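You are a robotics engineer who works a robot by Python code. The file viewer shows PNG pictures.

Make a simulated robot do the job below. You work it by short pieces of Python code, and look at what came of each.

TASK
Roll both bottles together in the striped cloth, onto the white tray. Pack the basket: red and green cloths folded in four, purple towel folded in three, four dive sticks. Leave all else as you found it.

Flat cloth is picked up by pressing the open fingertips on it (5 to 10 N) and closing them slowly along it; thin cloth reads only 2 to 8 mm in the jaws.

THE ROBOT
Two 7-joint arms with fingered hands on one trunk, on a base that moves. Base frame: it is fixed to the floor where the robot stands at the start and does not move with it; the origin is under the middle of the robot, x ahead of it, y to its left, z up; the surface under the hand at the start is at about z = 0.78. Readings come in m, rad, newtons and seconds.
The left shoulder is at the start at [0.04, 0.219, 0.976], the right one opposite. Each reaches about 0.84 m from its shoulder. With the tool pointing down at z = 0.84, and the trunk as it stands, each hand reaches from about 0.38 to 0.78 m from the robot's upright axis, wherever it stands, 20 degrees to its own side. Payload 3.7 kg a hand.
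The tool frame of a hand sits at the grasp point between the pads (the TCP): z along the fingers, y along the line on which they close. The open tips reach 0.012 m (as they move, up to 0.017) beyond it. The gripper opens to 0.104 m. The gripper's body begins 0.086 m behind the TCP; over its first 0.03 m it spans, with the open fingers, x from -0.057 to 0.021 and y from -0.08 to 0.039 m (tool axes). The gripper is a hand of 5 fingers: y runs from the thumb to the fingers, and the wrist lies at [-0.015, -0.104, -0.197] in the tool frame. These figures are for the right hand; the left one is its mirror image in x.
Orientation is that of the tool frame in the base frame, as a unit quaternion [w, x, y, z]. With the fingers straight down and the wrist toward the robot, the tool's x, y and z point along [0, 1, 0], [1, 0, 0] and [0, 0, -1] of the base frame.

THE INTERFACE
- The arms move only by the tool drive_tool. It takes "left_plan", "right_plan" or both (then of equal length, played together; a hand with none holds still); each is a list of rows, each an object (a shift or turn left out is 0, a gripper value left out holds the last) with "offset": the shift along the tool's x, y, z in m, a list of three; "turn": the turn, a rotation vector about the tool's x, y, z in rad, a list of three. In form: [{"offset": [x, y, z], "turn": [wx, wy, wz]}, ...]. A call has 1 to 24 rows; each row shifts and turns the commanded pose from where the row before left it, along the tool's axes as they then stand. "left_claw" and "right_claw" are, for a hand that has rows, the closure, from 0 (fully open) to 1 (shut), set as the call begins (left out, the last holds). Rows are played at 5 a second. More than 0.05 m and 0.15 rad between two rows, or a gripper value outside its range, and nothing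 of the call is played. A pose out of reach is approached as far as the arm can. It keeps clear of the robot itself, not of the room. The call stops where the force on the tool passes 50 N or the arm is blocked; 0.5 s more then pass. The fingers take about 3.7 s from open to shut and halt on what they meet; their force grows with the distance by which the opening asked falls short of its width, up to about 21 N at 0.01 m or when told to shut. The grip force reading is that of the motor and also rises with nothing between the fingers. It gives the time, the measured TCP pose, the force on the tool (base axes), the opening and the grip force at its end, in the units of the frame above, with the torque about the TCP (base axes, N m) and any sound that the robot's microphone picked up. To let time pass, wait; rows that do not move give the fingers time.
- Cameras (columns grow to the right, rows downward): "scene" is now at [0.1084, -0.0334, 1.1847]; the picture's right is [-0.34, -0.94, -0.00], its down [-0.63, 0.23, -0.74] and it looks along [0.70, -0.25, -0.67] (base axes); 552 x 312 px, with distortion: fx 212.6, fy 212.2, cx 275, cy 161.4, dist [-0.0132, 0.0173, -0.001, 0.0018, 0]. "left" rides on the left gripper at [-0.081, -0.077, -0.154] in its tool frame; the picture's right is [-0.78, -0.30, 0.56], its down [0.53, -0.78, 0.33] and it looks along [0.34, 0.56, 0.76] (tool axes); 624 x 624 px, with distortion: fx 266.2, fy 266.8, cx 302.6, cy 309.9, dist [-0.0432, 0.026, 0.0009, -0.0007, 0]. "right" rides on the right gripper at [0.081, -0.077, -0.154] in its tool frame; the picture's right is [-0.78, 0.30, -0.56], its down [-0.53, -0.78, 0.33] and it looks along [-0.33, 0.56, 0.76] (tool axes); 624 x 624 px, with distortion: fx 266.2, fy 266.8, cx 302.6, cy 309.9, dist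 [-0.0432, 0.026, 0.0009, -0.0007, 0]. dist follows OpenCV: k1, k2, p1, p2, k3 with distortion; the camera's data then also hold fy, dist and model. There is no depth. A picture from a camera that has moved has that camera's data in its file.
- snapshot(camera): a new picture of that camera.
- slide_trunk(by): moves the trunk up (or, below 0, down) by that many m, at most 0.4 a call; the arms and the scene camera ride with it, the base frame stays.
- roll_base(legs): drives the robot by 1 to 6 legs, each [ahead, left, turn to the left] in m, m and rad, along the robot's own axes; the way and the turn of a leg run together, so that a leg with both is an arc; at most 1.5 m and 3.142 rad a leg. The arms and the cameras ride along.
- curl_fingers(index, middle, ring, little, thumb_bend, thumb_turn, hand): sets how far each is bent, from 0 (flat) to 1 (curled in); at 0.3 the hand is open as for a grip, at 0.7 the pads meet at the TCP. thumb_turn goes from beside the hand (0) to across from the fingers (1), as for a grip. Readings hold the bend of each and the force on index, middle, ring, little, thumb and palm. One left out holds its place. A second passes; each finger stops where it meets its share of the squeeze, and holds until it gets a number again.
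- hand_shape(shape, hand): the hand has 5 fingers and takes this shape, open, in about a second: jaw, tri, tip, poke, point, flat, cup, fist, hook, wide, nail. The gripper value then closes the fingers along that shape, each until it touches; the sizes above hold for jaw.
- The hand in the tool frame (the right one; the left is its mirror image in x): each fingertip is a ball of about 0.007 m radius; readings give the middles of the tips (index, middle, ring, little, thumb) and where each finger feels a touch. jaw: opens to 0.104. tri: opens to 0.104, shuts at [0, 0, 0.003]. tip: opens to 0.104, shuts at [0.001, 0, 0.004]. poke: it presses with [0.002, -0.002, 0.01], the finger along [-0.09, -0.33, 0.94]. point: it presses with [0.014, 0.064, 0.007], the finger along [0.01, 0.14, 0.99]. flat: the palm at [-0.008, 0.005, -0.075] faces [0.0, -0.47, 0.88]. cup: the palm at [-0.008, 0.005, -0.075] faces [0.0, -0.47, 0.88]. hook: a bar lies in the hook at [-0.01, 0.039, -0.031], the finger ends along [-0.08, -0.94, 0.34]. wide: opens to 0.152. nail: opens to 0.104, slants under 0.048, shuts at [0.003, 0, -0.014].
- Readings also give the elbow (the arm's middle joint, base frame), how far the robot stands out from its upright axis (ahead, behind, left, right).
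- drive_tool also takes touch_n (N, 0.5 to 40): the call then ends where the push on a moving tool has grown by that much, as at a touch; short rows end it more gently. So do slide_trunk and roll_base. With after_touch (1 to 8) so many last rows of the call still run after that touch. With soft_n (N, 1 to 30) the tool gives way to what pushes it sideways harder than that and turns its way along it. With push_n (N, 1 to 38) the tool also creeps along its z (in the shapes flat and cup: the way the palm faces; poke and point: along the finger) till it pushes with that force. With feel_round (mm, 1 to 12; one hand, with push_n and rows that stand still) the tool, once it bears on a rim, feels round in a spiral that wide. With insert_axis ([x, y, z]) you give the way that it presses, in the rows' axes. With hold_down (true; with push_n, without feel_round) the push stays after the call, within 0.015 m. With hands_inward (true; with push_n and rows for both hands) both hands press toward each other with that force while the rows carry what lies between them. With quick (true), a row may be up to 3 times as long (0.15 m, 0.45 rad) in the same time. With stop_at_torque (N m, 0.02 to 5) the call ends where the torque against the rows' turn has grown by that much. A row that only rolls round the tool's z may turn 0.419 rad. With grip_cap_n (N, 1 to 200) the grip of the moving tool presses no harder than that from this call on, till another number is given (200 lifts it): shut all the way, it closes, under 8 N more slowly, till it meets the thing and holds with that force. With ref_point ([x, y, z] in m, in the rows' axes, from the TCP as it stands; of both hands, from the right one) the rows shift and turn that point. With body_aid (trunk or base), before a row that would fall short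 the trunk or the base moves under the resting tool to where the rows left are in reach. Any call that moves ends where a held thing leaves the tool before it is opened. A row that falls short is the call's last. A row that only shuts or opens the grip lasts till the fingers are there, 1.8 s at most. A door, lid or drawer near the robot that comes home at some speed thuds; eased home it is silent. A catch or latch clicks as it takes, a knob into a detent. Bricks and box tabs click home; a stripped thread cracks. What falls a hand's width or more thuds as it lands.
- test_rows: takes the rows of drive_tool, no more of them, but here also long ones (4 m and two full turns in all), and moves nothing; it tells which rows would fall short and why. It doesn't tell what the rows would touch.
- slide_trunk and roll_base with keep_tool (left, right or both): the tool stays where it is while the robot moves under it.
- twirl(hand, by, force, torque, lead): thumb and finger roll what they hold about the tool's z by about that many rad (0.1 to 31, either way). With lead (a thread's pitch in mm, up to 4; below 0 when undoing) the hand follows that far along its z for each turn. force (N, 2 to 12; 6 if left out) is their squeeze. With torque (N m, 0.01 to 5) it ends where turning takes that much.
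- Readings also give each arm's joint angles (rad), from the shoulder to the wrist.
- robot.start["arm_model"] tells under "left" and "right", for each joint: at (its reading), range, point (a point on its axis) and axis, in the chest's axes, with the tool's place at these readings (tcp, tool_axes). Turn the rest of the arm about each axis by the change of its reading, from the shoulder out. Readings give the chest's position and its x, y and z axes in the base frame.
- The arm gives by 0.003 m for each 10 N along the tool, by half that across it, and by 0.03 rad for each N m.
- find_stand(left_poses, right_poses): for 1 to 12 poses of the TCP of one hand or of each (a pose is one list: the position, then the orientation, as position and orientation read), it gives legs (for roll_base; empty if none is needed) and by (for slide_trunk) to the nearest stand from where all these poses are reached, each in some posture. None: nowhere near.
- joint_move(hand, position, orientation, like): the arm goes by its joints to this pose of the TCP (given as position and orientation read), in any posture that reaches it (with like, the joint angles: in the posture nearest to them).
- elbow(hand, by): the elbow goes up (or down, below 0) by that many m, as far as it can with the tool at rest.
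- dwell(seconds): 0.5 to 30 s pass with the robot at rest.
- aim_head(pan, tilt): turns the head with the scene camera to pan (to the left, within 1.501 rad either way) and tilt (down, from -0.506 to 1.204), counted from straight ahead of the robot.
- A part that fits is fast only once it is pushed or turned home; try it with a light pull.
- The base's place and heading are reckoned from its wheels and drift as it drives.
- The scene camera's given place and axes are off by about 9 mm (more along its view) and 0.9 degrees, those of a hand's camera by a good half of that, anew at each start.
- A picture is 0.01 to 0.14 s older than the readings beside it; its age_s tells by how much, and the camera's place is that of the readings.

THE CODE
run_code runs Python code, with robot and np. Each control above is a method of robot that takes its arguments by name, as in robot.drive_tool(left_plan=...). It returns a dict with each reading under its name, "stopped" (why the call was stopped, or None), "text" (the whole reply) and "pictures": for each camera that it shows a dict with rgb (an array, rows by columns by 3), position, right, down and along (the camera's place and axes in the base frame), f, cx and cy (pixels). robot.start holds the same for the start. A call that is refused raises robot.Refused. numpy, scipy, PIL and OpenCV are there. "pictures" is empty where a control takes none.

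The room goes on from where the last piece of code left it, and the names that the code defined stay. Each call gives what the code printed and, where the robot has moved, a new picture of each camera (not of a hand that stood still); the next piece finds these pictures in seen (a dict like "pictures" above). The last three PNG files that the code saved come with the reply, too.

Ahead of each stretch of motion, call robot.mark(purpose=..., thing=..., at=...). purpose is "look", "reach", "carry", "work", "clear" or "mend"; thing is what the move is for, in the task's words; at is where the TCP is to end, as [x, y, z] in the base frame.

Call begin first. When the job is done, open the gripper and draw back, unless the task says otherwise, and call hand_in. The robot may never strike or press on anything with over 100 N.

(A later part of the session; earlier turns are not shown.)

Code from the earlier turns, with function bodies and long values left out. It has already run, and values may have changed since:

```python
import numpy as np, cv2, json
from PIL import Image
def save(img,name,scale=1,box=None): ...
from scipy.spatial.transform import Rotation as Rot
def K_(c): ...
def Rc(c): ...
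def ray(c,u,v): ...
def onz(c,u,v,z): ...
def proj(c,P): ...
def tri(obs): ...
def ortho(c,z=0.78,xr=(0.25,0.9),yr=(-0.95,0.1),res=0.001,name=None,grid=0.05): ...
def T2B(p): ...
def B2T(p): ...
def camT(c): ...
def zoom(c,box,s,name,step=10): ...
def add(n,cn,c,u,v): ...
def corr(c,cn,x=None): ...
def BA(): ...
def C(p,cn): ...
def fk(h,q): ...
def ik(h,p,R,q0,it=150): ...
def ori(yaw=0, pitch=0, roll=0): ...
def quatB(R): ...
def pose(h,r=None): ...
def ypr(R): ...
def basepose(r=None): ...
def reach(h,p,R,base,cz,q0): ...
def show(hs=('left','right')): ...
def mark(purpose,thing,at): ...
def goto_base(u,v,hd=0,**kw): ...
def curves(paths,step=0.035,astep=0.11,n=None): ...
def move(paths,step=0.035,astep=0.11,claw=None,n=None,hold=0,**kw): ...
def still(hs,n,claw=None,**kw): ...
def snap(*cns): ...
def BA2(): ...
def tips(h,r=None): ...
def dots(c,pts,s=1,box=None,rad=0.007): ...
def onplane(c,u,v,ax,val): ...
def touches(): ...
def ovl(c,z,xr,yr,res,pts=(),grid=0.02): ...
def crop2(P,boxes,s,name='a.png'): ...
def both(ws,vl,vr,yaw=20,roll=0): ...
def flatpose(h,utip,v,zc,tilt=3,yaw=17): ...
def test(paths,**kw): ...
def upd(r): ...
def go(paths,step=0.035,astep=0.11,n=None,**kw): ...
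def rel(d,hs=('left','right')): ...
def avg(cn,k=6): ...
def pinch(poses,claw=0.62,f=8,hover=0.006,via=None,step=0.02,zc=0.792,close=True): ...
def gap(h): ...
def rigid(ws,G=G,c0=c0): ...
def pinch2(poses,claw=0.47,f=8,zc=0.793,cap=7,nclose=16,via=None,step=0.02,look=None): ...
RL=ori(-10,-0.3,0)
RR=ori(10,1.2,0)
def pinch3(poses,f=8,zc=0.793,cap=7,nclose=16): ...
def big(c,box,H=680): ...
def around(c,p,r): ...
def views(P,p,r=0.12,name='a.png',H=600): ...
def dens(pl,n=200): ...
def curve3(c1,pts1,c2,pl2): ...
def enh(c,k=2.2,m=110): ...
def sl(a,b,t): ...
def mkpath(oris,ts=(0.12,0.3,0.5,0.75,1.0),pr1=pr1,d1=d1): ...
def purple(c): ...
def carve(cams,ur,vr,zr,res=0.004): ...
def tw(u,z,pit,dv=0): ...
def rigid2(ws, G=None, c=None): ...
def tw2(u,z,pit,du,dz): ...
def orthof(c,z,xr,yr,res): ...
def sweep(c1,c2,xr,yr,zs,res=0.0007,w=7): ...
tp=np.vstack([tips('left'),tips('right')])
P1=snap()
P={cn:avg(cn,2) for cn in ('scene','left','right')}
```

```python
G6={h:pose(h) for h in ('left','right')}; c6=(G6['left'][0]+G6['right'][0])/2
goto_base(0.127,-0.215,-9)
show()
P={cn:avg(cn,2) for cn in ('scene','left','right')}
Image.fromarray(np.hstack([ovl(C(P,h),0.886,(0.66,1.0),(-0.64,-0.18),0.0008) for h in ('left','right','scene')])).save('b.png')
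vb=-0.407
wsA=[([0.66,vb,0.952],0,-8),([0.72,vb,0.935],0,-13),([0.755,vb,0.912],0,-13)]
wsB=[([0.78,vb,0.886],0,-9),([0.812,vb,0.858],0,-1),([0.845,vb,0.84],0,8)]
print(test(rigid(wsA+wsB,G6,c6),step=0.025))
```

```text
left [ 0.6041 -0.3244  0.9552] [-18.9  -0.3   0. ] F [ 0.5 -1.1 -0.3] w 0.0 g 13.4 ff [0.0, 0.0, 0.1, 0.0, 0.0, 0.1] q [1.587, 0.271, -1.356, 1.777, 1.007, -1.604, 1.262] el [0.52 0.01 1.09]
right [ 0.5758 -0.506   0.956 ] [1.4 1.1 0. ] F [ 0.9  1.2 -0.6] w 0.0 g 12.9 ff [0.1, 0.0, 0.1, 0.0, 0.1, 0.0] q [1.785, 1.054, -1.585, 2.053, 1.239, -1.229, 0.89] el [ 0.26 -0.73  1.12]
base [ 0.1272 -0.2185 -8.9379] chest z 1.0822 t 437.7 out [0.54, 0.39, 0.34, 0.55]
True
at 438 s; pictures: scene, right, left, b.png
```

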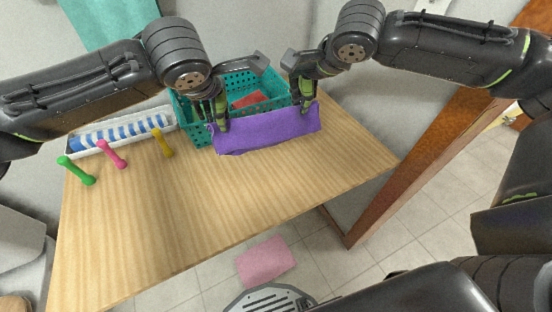

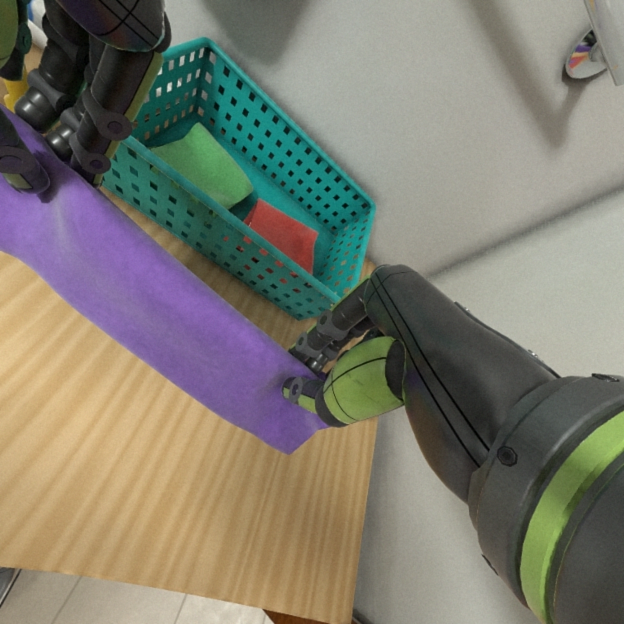

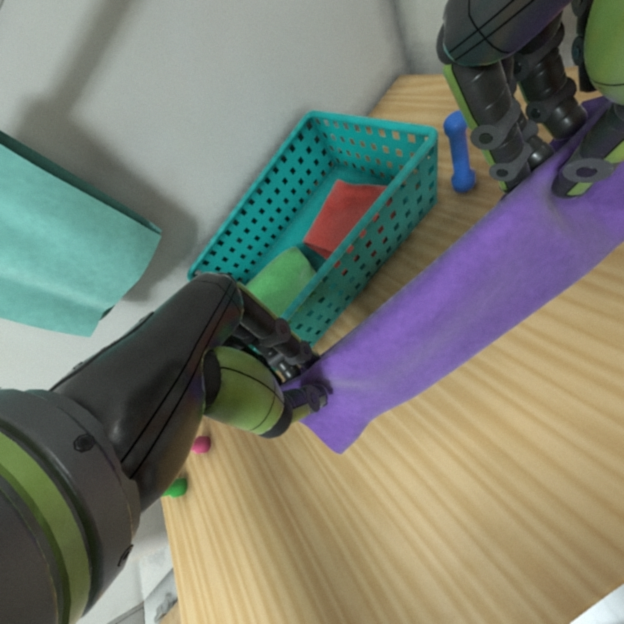

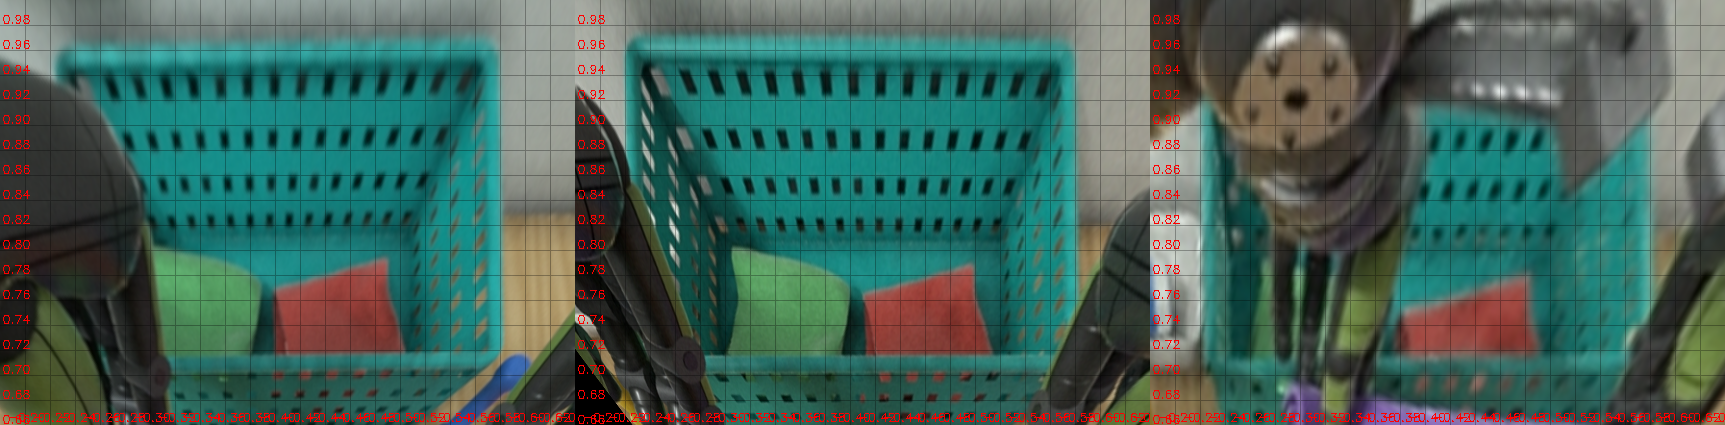

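```python
vb=-0.404
wsA=[([0.66,vb,0.952],0,-8),([0.72,vb,0.935],0,-13),([0.755,vb,0.912],0,-13)]
wsB=[([0.78,vb,0.886],0,-9),([0.812,vb,0.858],0,-1),([0.846,vb,0.84],0,8)]
go(rigid(wsA+wsB,G6,c6),step=[0.022,0.018,0.014,0.012,0.012,0.011],astep=0.06)
show(); print(gap('left'),gap('right'))
P={cn:avg(cn,3) for cn in ('scene','left','right')}
tp=np.vstack([tips('left'),tips('right')])
Image.fromarray(np.hstack([ovl(C(P,h),0.815,(0.70,0.98),(-0.60,-0.22),0.0005,tp) for h in ('left','right')])).save('b.png')
```

```text
left [ 0.8465 -0.3128  0.8401] [-10.    7.2   1.3] F [-0.3 -1.   0.4] w 0.0 g 12.4 ff [0.0, 0.0, 0.0, 0.0, 0.1, 0.0] q [1.435, -0.009, -1.468, 0.672, 0.836, -0.962, 0.846] el [ 0.51 -0.08  1.04]
right [ 0.8464 -0.4954  0.8418] [10.   9.1 -1.7] F [-1.   0.8 -0.1] w 0.0 g 13.2 ff [0.1, 0.0, 0.1, 0.1, 0.0, 0.0] q [1.452, 0.314, -1.508, 0.665, 1.419, -0.691, 0.044] el [ 0.42 -0.56  1.05]
base [ 0.1272 -0.2185 -8.9379] chest z 1.0813 t 442.7 out [0.8, 0.39, 0.27, 0.36]
0.0239 0.0224
at 443 s; pictures: scene, right, left, b.png
```

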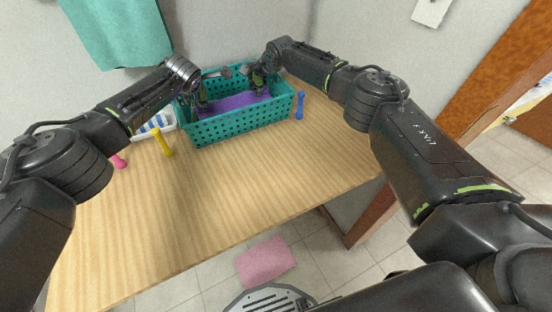

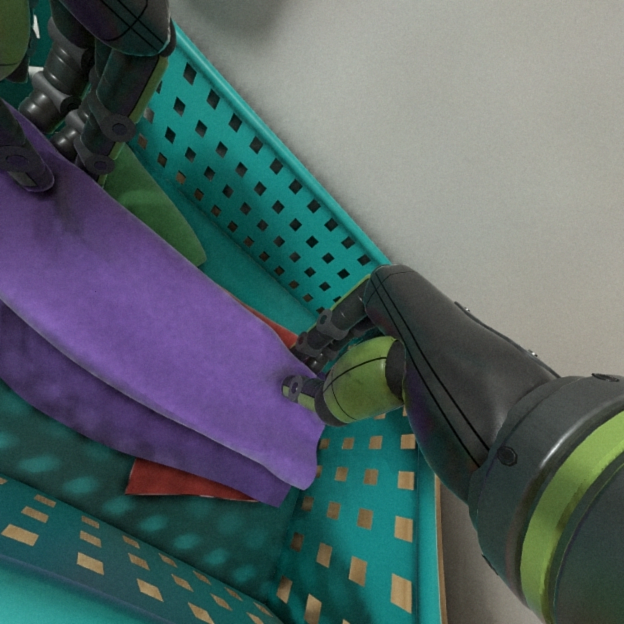

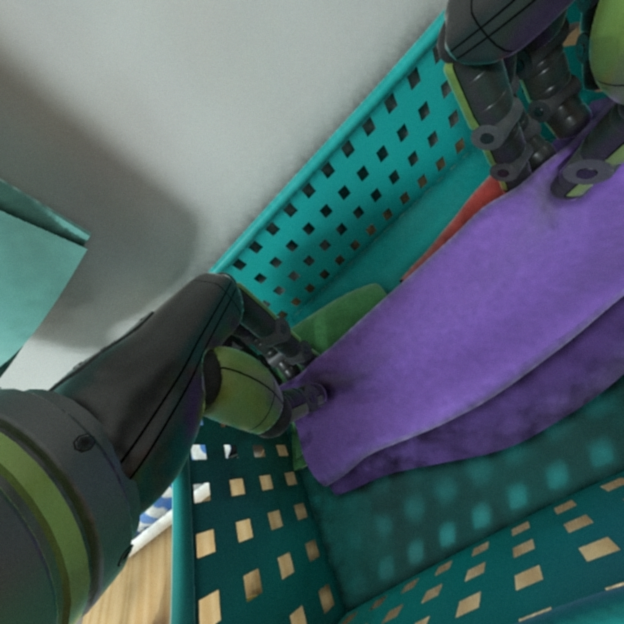

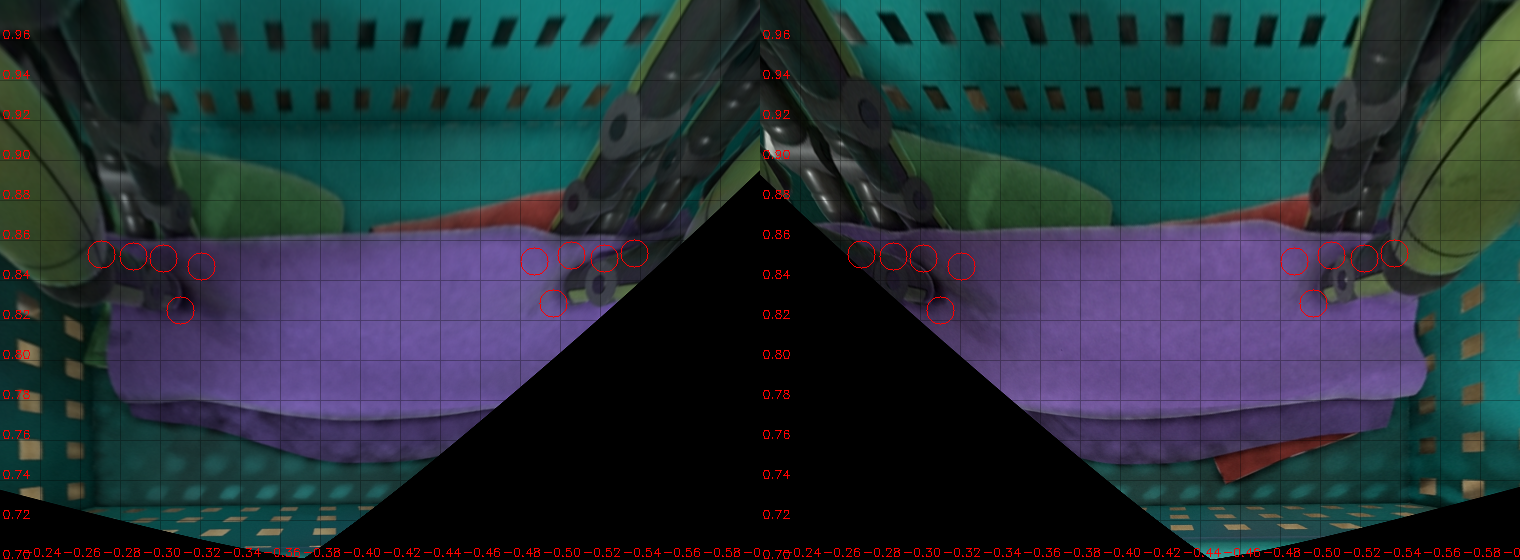

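```python
go(rigid([([0.847,vb,0.829],0,7)],G6,c6),step=0.005,touch_n=2)
show()
mark('clear','purple towel',[0.83,-0.495,0.92])
still(['left','right'],7,claw=0.45,grip_cap_n=200)
P1=snap('left','right')
go(rel([[0.002,0,0.025],[-0.012,0,0.085]]),step=[0.01,0.022])
show()
P={cn:avg(cn,3) for cn in ('scene','left','right')}
Image.fromarray(np.hstack([ovl(C(P,h),0.815,(0.70,0.98),(-0.60,-0.22),0.0005) for h in ('left','right')])).save('b.png')
```

```text
STOPPED: stopped in row 3 (left hand): the force on the tool changed by as much as was asked; the commanded pose now li
left [ 0.8467 -0.3126  0.8349] [-10.    7.2   1.4] F [ 0.1 -1.   1.7] w 0.0 g 13.5 ff [0.1, 0.0, 0.0, 0.1, 0.0, 0.0] q [1.426, -0.014, -1.466, 0.66, 0.829, -0.953, 0.843] el [ 0.51 -0.08  1.04]
right [ 0.847  -0.4954  0.8358] [10.   8.6 -1.3] F [-0.1  1.1  1.1] w 0.0 g 13.3 ff [0.0, 0.1, 0.0, 0.0, 0.0, 0.0] q [1.44, 0.295, -1.492, 0.625, 1.435, -0.695, 0.007] el [ 0.42 -0.56  1.04]
base [ 0.1272 -0.2185 -8.9379] chest z 1.0812 t 444.0 out [0.8, 0.39, 0.27, 0.35]
left [ 0.8354 -0.3123  0.9193] [-10.    7.3   1.5] F [0.4 0.5 0. ] w 0.0579 g 0.1 ff [0.0, 0.1, 0.0, 0.0, 0.1, 0.1] q [1.541, 0.045, -1.395, 0.815, 0.86, -1.133, 0.834] el [ 0.51 -0.06  1.08]
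right [ 0.834  -0.497   0.9211] [10.1  8.7 -1.3] F [ 0.2 -0.3 -0.1] w 0.0583 g 0.1 ff [0.0, 0.0, 0.0, 0.1, 0.0, 0.0] q [1.569, 0.389, -1.466, 0.812, 1.386, -0.85, 0.12] el [ 0.41 -0.59  1.08]
base [ 0.1272 -0.2185 -8.9379] chest z 1.0812 t 449.2 out [0.81, 0.39, 0.29, 0.39]
at 449 s; pictures: scene, right, left, b.png
```

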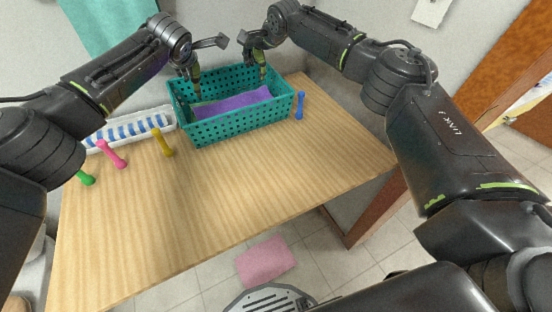

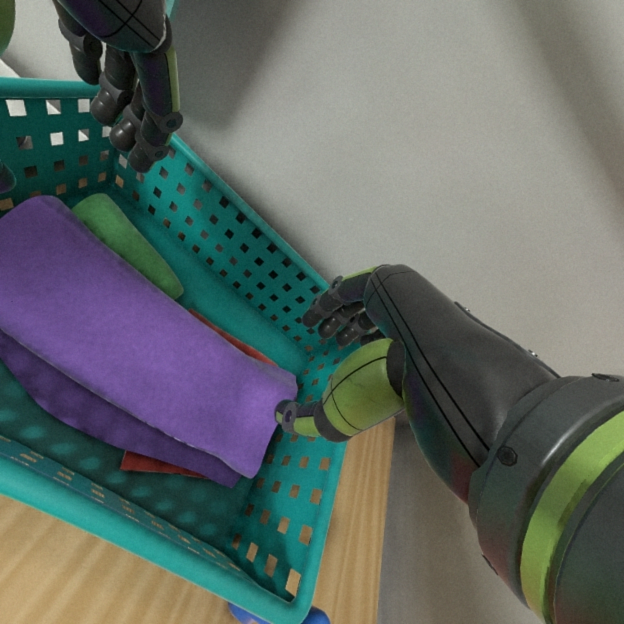

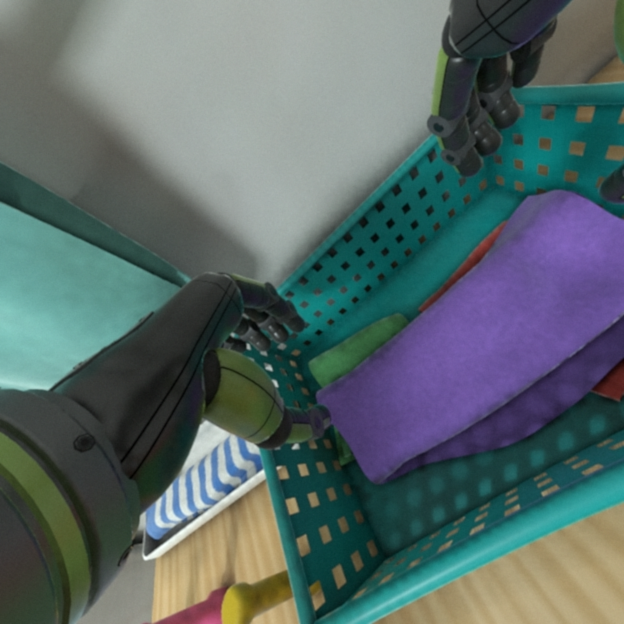

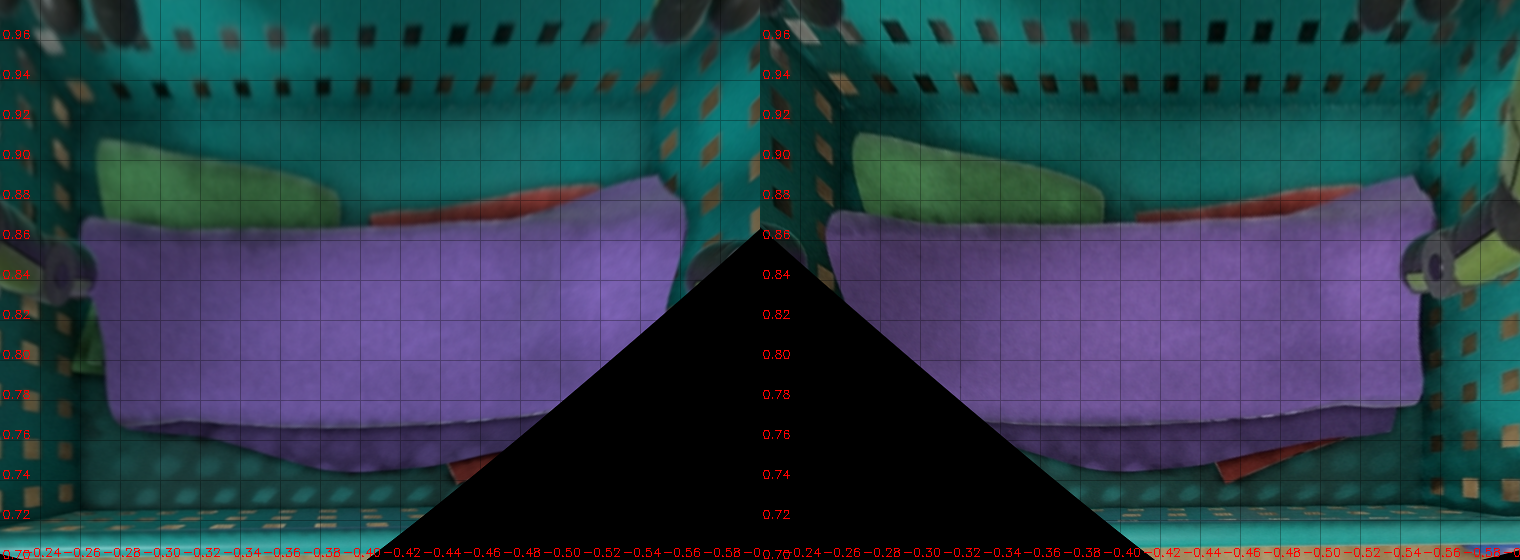

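```python
P={cn:avg(cn,10) for cn in ('scene','left','right')}
cl,cr,cs=C(P,'left'),C(P,'right'),C(P,'scene')
def hmap(c1,c2,ur,vr,zr=(0.772,0.87),du=0.01,dv=0.02,q=0.4):
    Z,Q,xs,ys=sweep(c1,c2,(ur[0]-0.01,ur[1]+0.01),(vr[0]-0.01,vr[1]+0.01),np.arange(zr[0],zr[1],0.001),res=0.0008,w=6)
    us=np.arange(ur[1],ur[0]-1e-6,-du); vs=np.arange(vr[1],vr[0]-1e-6,-dv)
    print('      '+' '.join('%5.2f'%v for v in vs))
    for u in us:
        i=np.abs(xs-u).argmin(); print('%.3f '%u+' '.join(('%5d'%round((Z[i,np.abs(ys-v).argmin()]-0.776)*1000) if Q[i,np.abs(ys-v).argmin()]>q else '    .') for v in vs))
hmap(cl,cr,(0.74,0.92),(-0.54,-0.28))
Image.fromarray(np.hstack([big(enh(cl,2.5,90),(290,170,624,500),700),big(enh(cr,2.5,90),(0,170,330,500),700)])).save('a.png')
zoom(cs,(160,55,310,155),8,'b.png')
```

```text
-0.28 -0.30 -0.32 -0.34 -0.36 -0.38 -0.40 -0.42 -0.44 -0.46 -0.48 -0.50 -0.52 -0.54
0.920     .     .     .    29    31    -2    31    33    32    32     3    30     7    32
0.910     .     .     .     .     .     7    10     8    11    45    16    20    19    23
0.900    52     .     .     .     .    13    17    20    23    53    28    29    29    33
0.890    48     .     .     .    72     .    23    33    34    34    35    39    44    40
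0.880    45     .     .     .    82     .     .    44    44    41    42    44    49    52
0.870     .     .     .     .     .     .     .    53    50    48    46    47    56    59
0.860    73     .     .    65    66    56    53    61    54    59    53    53    61    67
0.850    74     .     .    79    83    73    67    69    64    68    61    56    65    72
0.840    75     .     .    91    91    88    81    81    61    62    60    57    65     .
0.830     .    62     .    57    59    93    93    60    58    59    54    52    55    56
0.820     .    54    52    50    55    53    59    56    57    56    49    45    49    58
0.810     .     .    50    51    50    53    53    51    53    52    46    44    48     .
0.800     .     .    48    51    48    50    49    50    50    49    46    45     .     .
0.790     .     .    -4    46    49    48    48    47    46    46    47     .     .     .
0.780     .     .    -1    46    49    48    48    47    47    47    48    30     .     .
0.770     .     .     .    49    76    52    51    52    52    50    36     .     .     .
0.760     .     .     .     8    91    84    87    68    57    32    18     .     .     .
0.750     .     .     .     .    -4     8    26    19    27    21     .     .     .     .
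0.740     .     .     .     .     .     7    13    12    14    21     .     .     .     .
at 449 s; pictures: a.png, b.png
```

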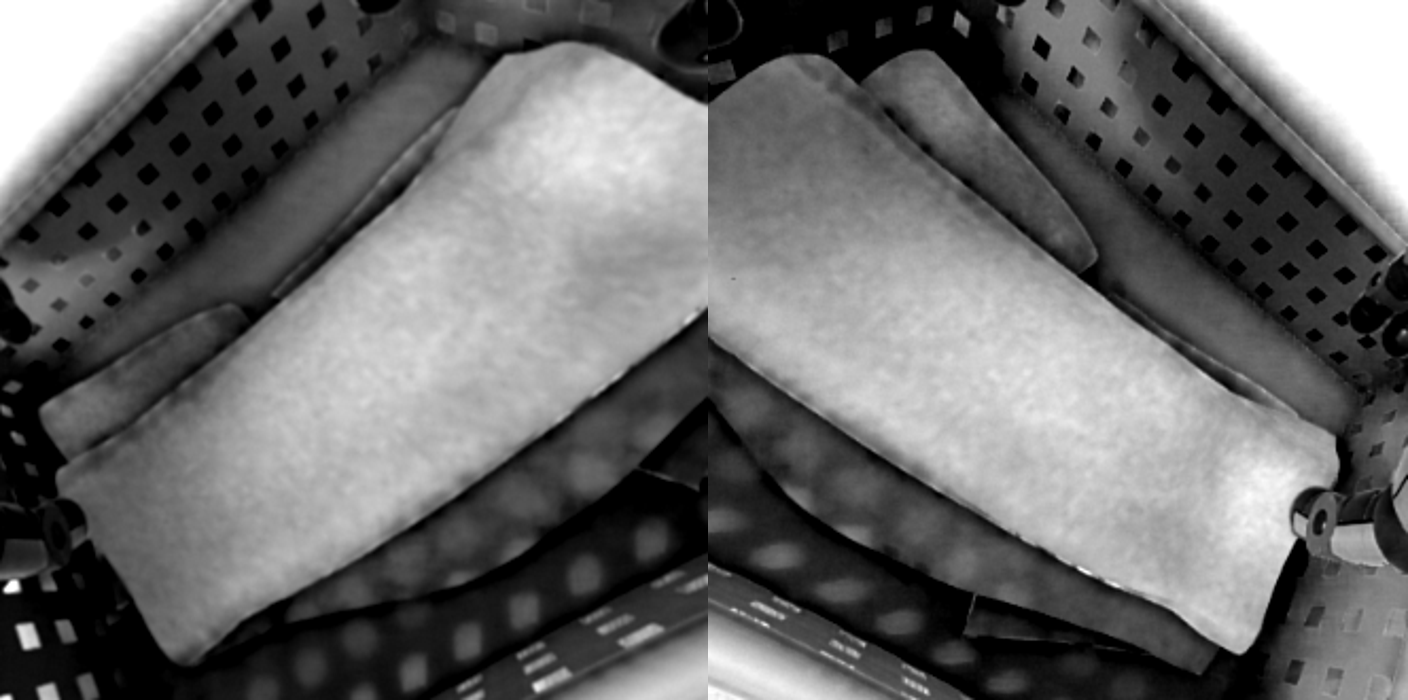

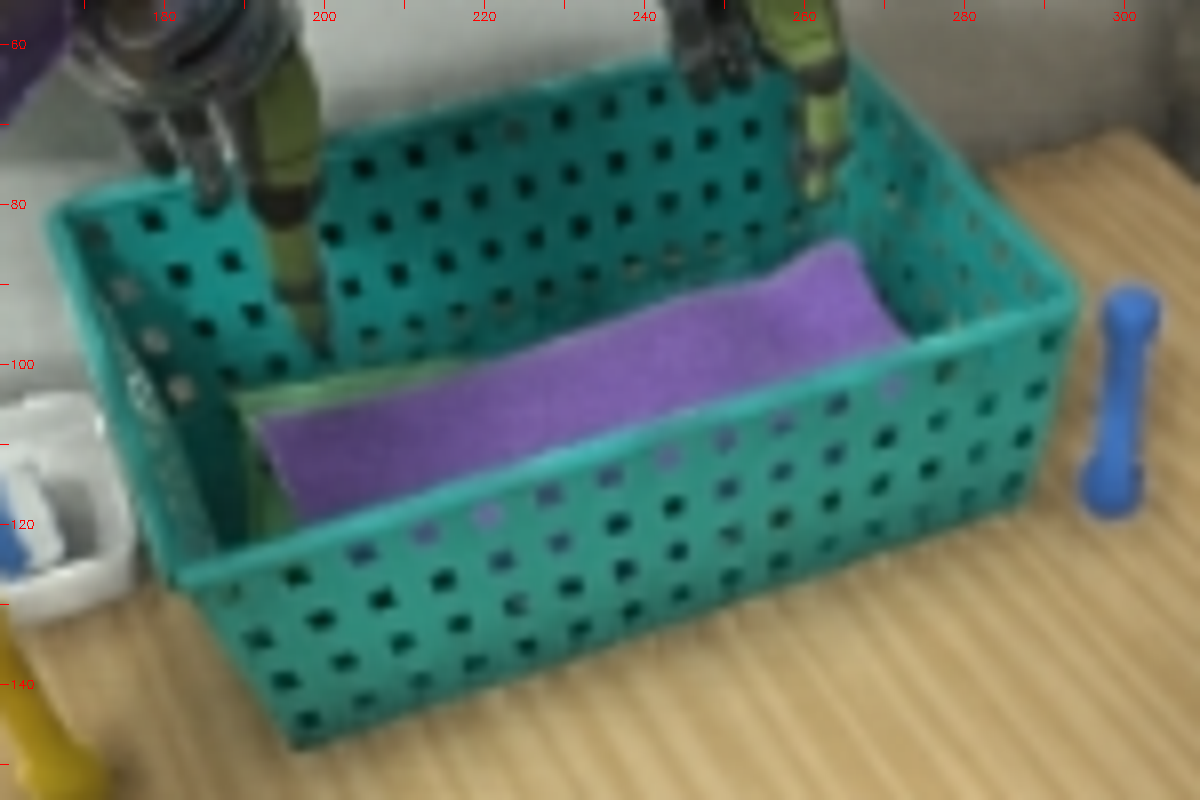

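```python
mark('mend','purple towel',[0.79,-0.499,0.845])
def both(u,z,pit,vl=-0.324,vr=-0.499,yl=-13,yr=13,dzr=0):
    Rm=Rot.from_euler('y',-pit,degrees=True).as_matrix()
    return {'left':([u,vl,z],Rm@ori(yl,0,0)),'right':([u,vr,z+dzr],Rm@ori(yr,0,0))}
def seq(ws): return {h:[w[h] for w in ws] for h in ('left','right')}
go(seq([both(0.838,0.875,3),both(0.838,0.84,2)]),step=[0.02,0.01],claw=0.3)
show()
go(seq([both(0.815,0.841,-3),both(0.792,0.845,-8)]),step=0.007,astep=0.04)
show()
P={cn:avg(cn,8) for cn in ('scene','left','right')}
cl,cr,cs=C(P,'left'),C(P,'right'),C(P,'scene')
Image.fromarray(np.hstack([ovl(c,0.82,(0.70,0.98),(-0.60,-0.22),0.0005) for c in (cl,cr)])).save('b.png')
hmap(cl,cr,(0.74,0.90),(-0.48,-0.34))
```

```text
left [ 0.837  -0.3246  0.8401] [-13.1   1.8   0. ] F [0.4 0.9 0.3] w 0.0737 g 0.1 ff [0.0, 0.0, 0.0, 0.0, 0.0, 0.1] q [1.433, -0.082, -1.349, 0.527, 0.918, -0.99, 0.637] el [ 0.5  -0.1   1.04]
right [ 0.8391 -0.4977  0.8396] [13.1  2.  -0.4] F [-0.1 -0.3 -0.2] w 0.0741 g 0.1 ff [0.0, 0.0, 0.1, 0.0, 0.1, 0.0] q [1.459, 0.178, -1.361, 0.368, 1.51, -0.867, -0.264] el [ 0.44 -0.52  1.05]
base [ 0.1272 -0.2185 -8.9379] chest z 1.0812 t 451.9 out [0.82, 0.39, 0.28, 0.32]
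left [ 0.7914 -0.323   0.8452] [-13.1  -7.8  -1.5] F [ 0.8  0.1 -0.2] w 0.0737 g 0.1 ff [0.0, 0.0, 0.1, 0.0, 0.0, 0.0] q [1.456, -0.023, -1.367, 0.675, 1.051, -1.18, 0.67] el [ 0.51 -0.08  1.05]
right [ 0.7908 -0.499   0.8457] [13.  -7.9  1.8] F [-0.2  0.2  0.5] w 0.0741 g 0.0 ff [0.1, 0.1, 0.1, 0.0, 0.0, 0.0] q [1.503, 0.304, -1.475, 0.616, 1.539, -1.052, -0.079] el [ 0.43 -0.56  1.06]
base [ 0.1272 -0.2185 -8.9379] chest z 1.0817 t 454.5 out [0.78, 0.39, 0.27, 0.36]
      -0.34 -0.36 -0.38 -0.40 -0.42 -0.44 -0.46 -0.48
0.900    77     .    77    47    10    14    17    20
0.890    82    84    84    84    84    24    25    26
0.880    84    85    82    83    27    31     3    12
0.870     .     .    85    86    39    38    17    15
0.860     .     .    92    92    50    30    26    18
0.850    42    54    53    30    39    42    38    26
0.840    44    58    68    48    54    55    48    45
0.830     .    63    76    54    67    69    51    48
0.820     2     .    88    84    80    56    57    54
0.810    12     .    51    93    54    55    55    58
0.800     2    45    41    47    46    48    53    54
0.790    32    36    39    37    37    40    39    42
0.780    21    31    34    35    34    36    37    38
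0.770     .    26    26    31    33    36    38    39
0.760     9     .    92    90    32    40    61    39
0.750     .     .    93    23    43    11    26     7
0.740    70     .     0    73    20    10     6     5
at 455 s; pictures: scene, right, left, b.png
```

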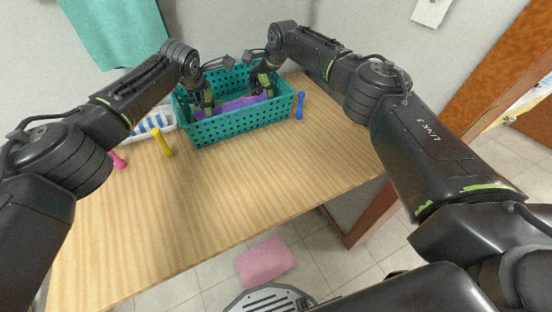

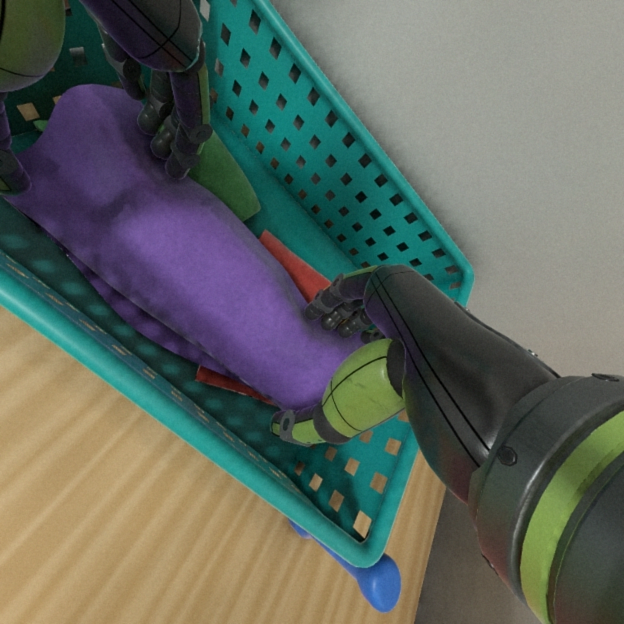

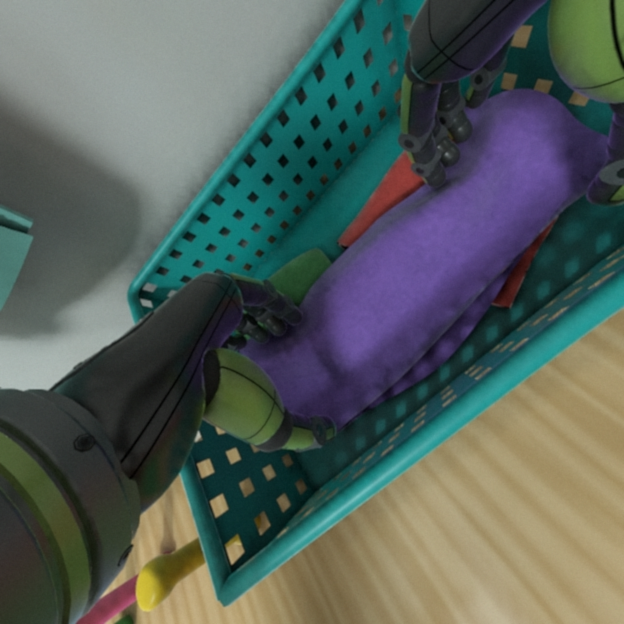

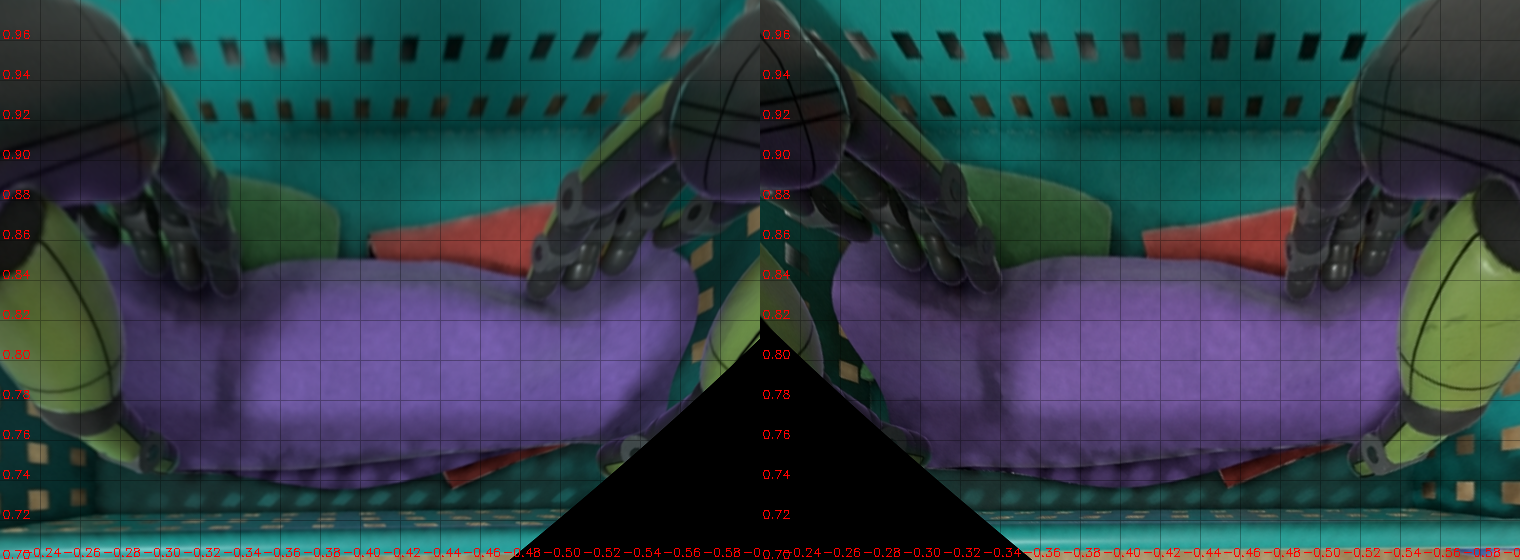

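```python
go(seq([both(0.80,0.875,-8),both(0.80,0.915,-8)]),step=[0.012,0.02])
P={cn:avg(cn,10) for cn in ('scene','left','right')}
cl,cr,cs=C(P,'left'),C(P,'right'),C(P,'scene')
Image.fromarray(np.hstack([ovl(c,0.82,(0.70,0.98),(-0.60,-0.22),0.0005) for c in (cl,cr)])).save('b.png')
hmap(cl,cr,(0.74,0.90),(-0.52,-0.30))
Image.fromarray(np.hstack([big(enh(cl,2.5,90),(290,120,624,470),700),big(enh(cr,2.5,90),(0,120,330,470),700)])).save('a.png')
```

```text
-0.30 -0.32 -0.34 -0.36 -0.38 -0.40 -0.42 -0.44 -0.46 -0.48 -0.50 -0.52
0.900     .     .    93    93    63     8    21    24    24    25    16     .
0.890     .     .     .     .    12    12    31    37    38    38    27    21
0.880     .     .     .     .    93    15    44    47    48    45    38    34
0.870     .     .     .     .     .     .    56    55    56    48    47    46
0.860     .     .     .     .     .     .    63    61    66    57    53    65
0.850     .     .     .     .     .    63    65    75    78    67    51    58
0.840     .     .     .    32    79    73    75    87    91    54    55    61
0.830     .     .     .     .    65    93    90    48    50    54    55    60
0.820     .     .     .     .    70    93    93    44    52    51    49    48
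0.810     .     .     .     .     .     .     .    45    49    48    42    45
0.800     .     .     .     .     .     .    35    43    40    44    40    44
0.790     .     .     .    31    36     .    33    60    38    39    39    44
0.780     .     .     .    29    41     .     .    35    36    40    40    43
0.770    88     .     .     .     .     .     .     .    33    71    92    54
0.760    91     .     .     .    29    63     .     .    66    72    93    78
0.750    93     .     .     .    78    87    64    65    47    90     8    12
0.740    93     .     .     .     .    93    72    26    36    16    12    10
at 456 s; pictures: scene, right, left, b.png, a.png
```

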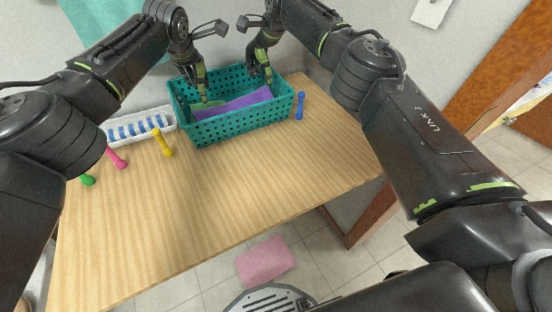

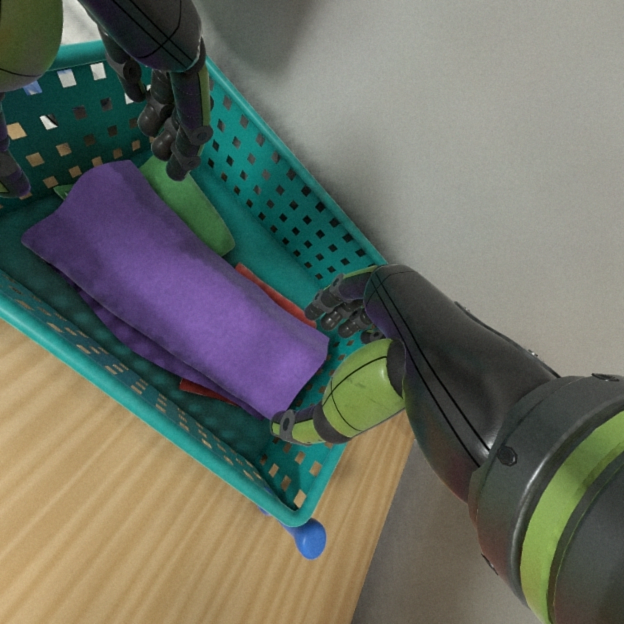

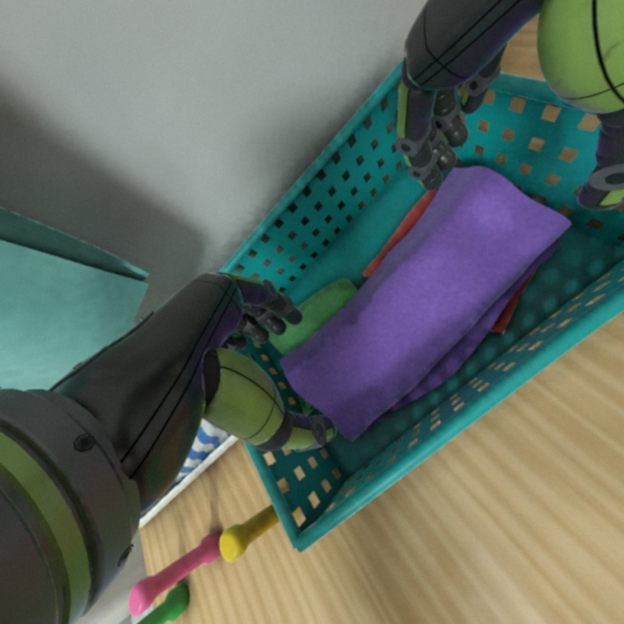

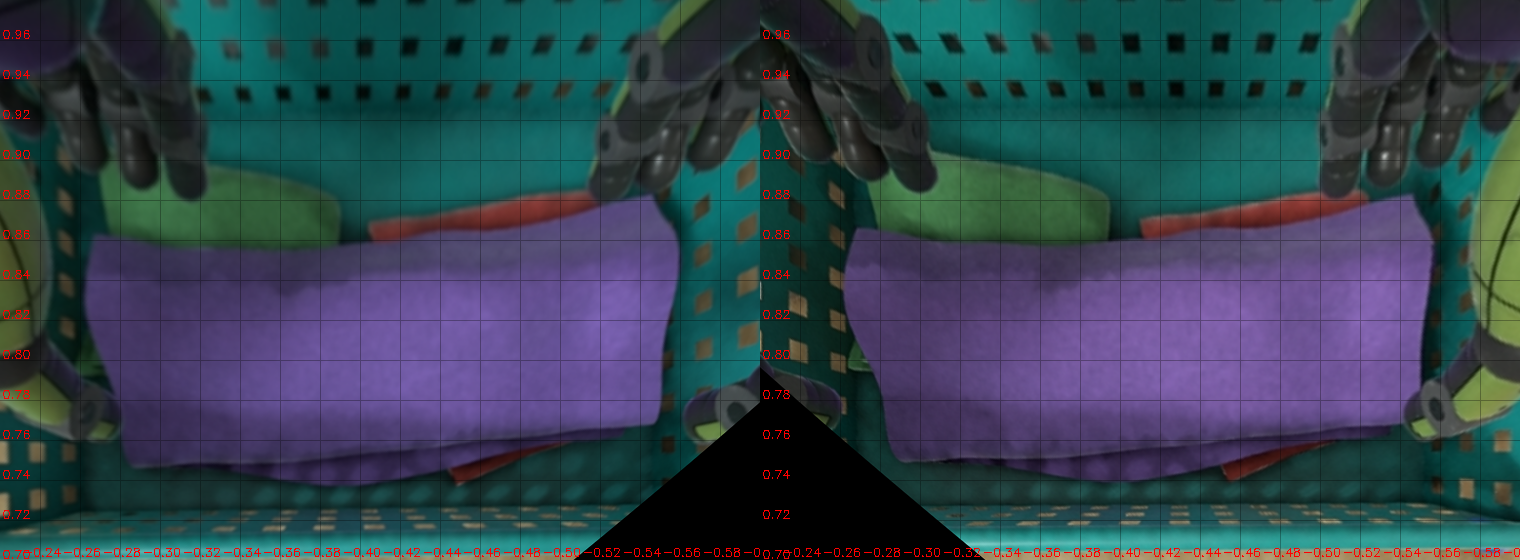

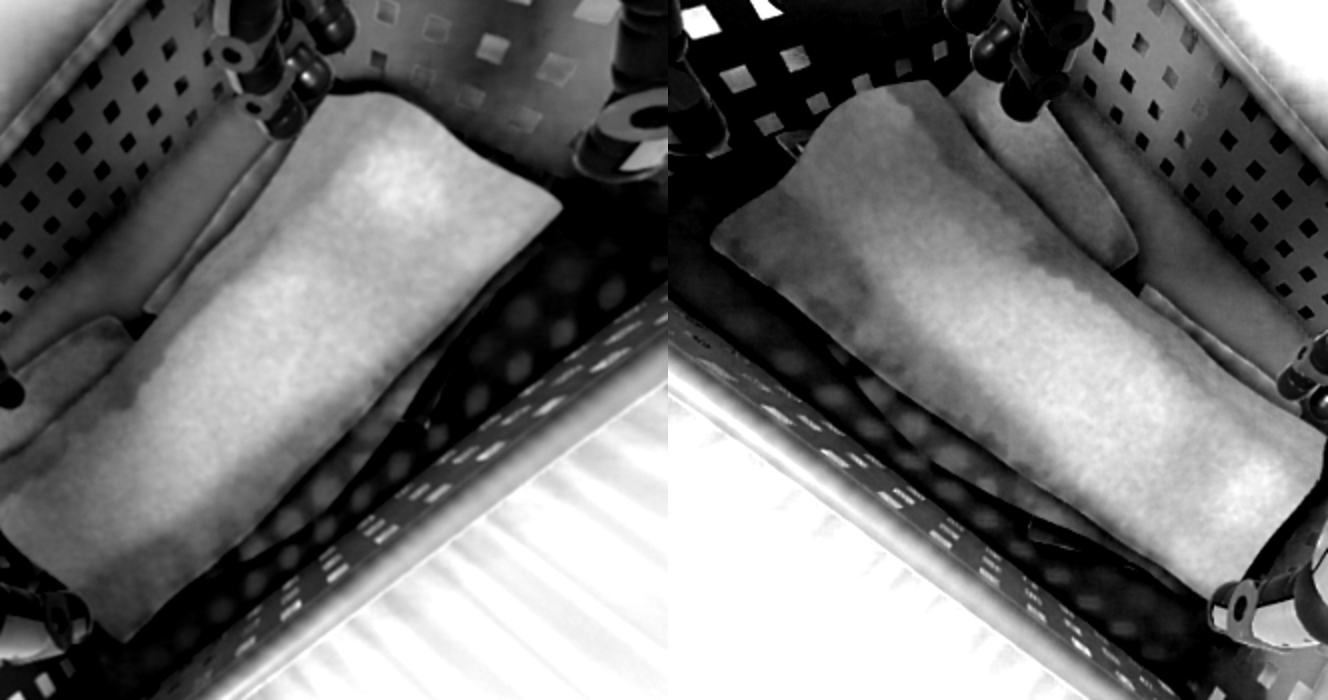

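```python
Image.fromarray(np.hstack([big(enh(cl,2.5,70),(260,330,380,450),600),big(enh(cr,2.5,70),(10,140,150,280),600)])).save('a.png')
print('far left',tri([(cl,281,361),(cr,131,160)]),'far right',tri([(cl,455,168),(cr,328.5,338)]))
print('near left',tri([(cl,352,440),(cr,21,241)]),'near right',tri([(cl,570,223),(cr,272,421)]))
zoom(enh(cl,2.5,70),(260,150,590,450),4,'b.png'); zoom(enh(cr,2.5,70),(10,140,340,440),4,'c.png')
```

```text
far left (array([ 0.8661, -0.2661,  0.8146]), [0.0031846482068583347, 0.0031846482068585524]) far right (array([ 0.8783, -0.5426,  0.8255]), [0.0007721214507754692, 0.0007721214507756451])
near left (array([ 0.7497, -0.281 ,  0.8043]), [0.001560913870591974, 0.0015609138705920953]) near right (array([ 0.7669, -0.5379,  0.8352]), [0.00017326533466751498, 0.0001732653346674878])
at 456 s; pictures: a.png, b.png, c.png
```

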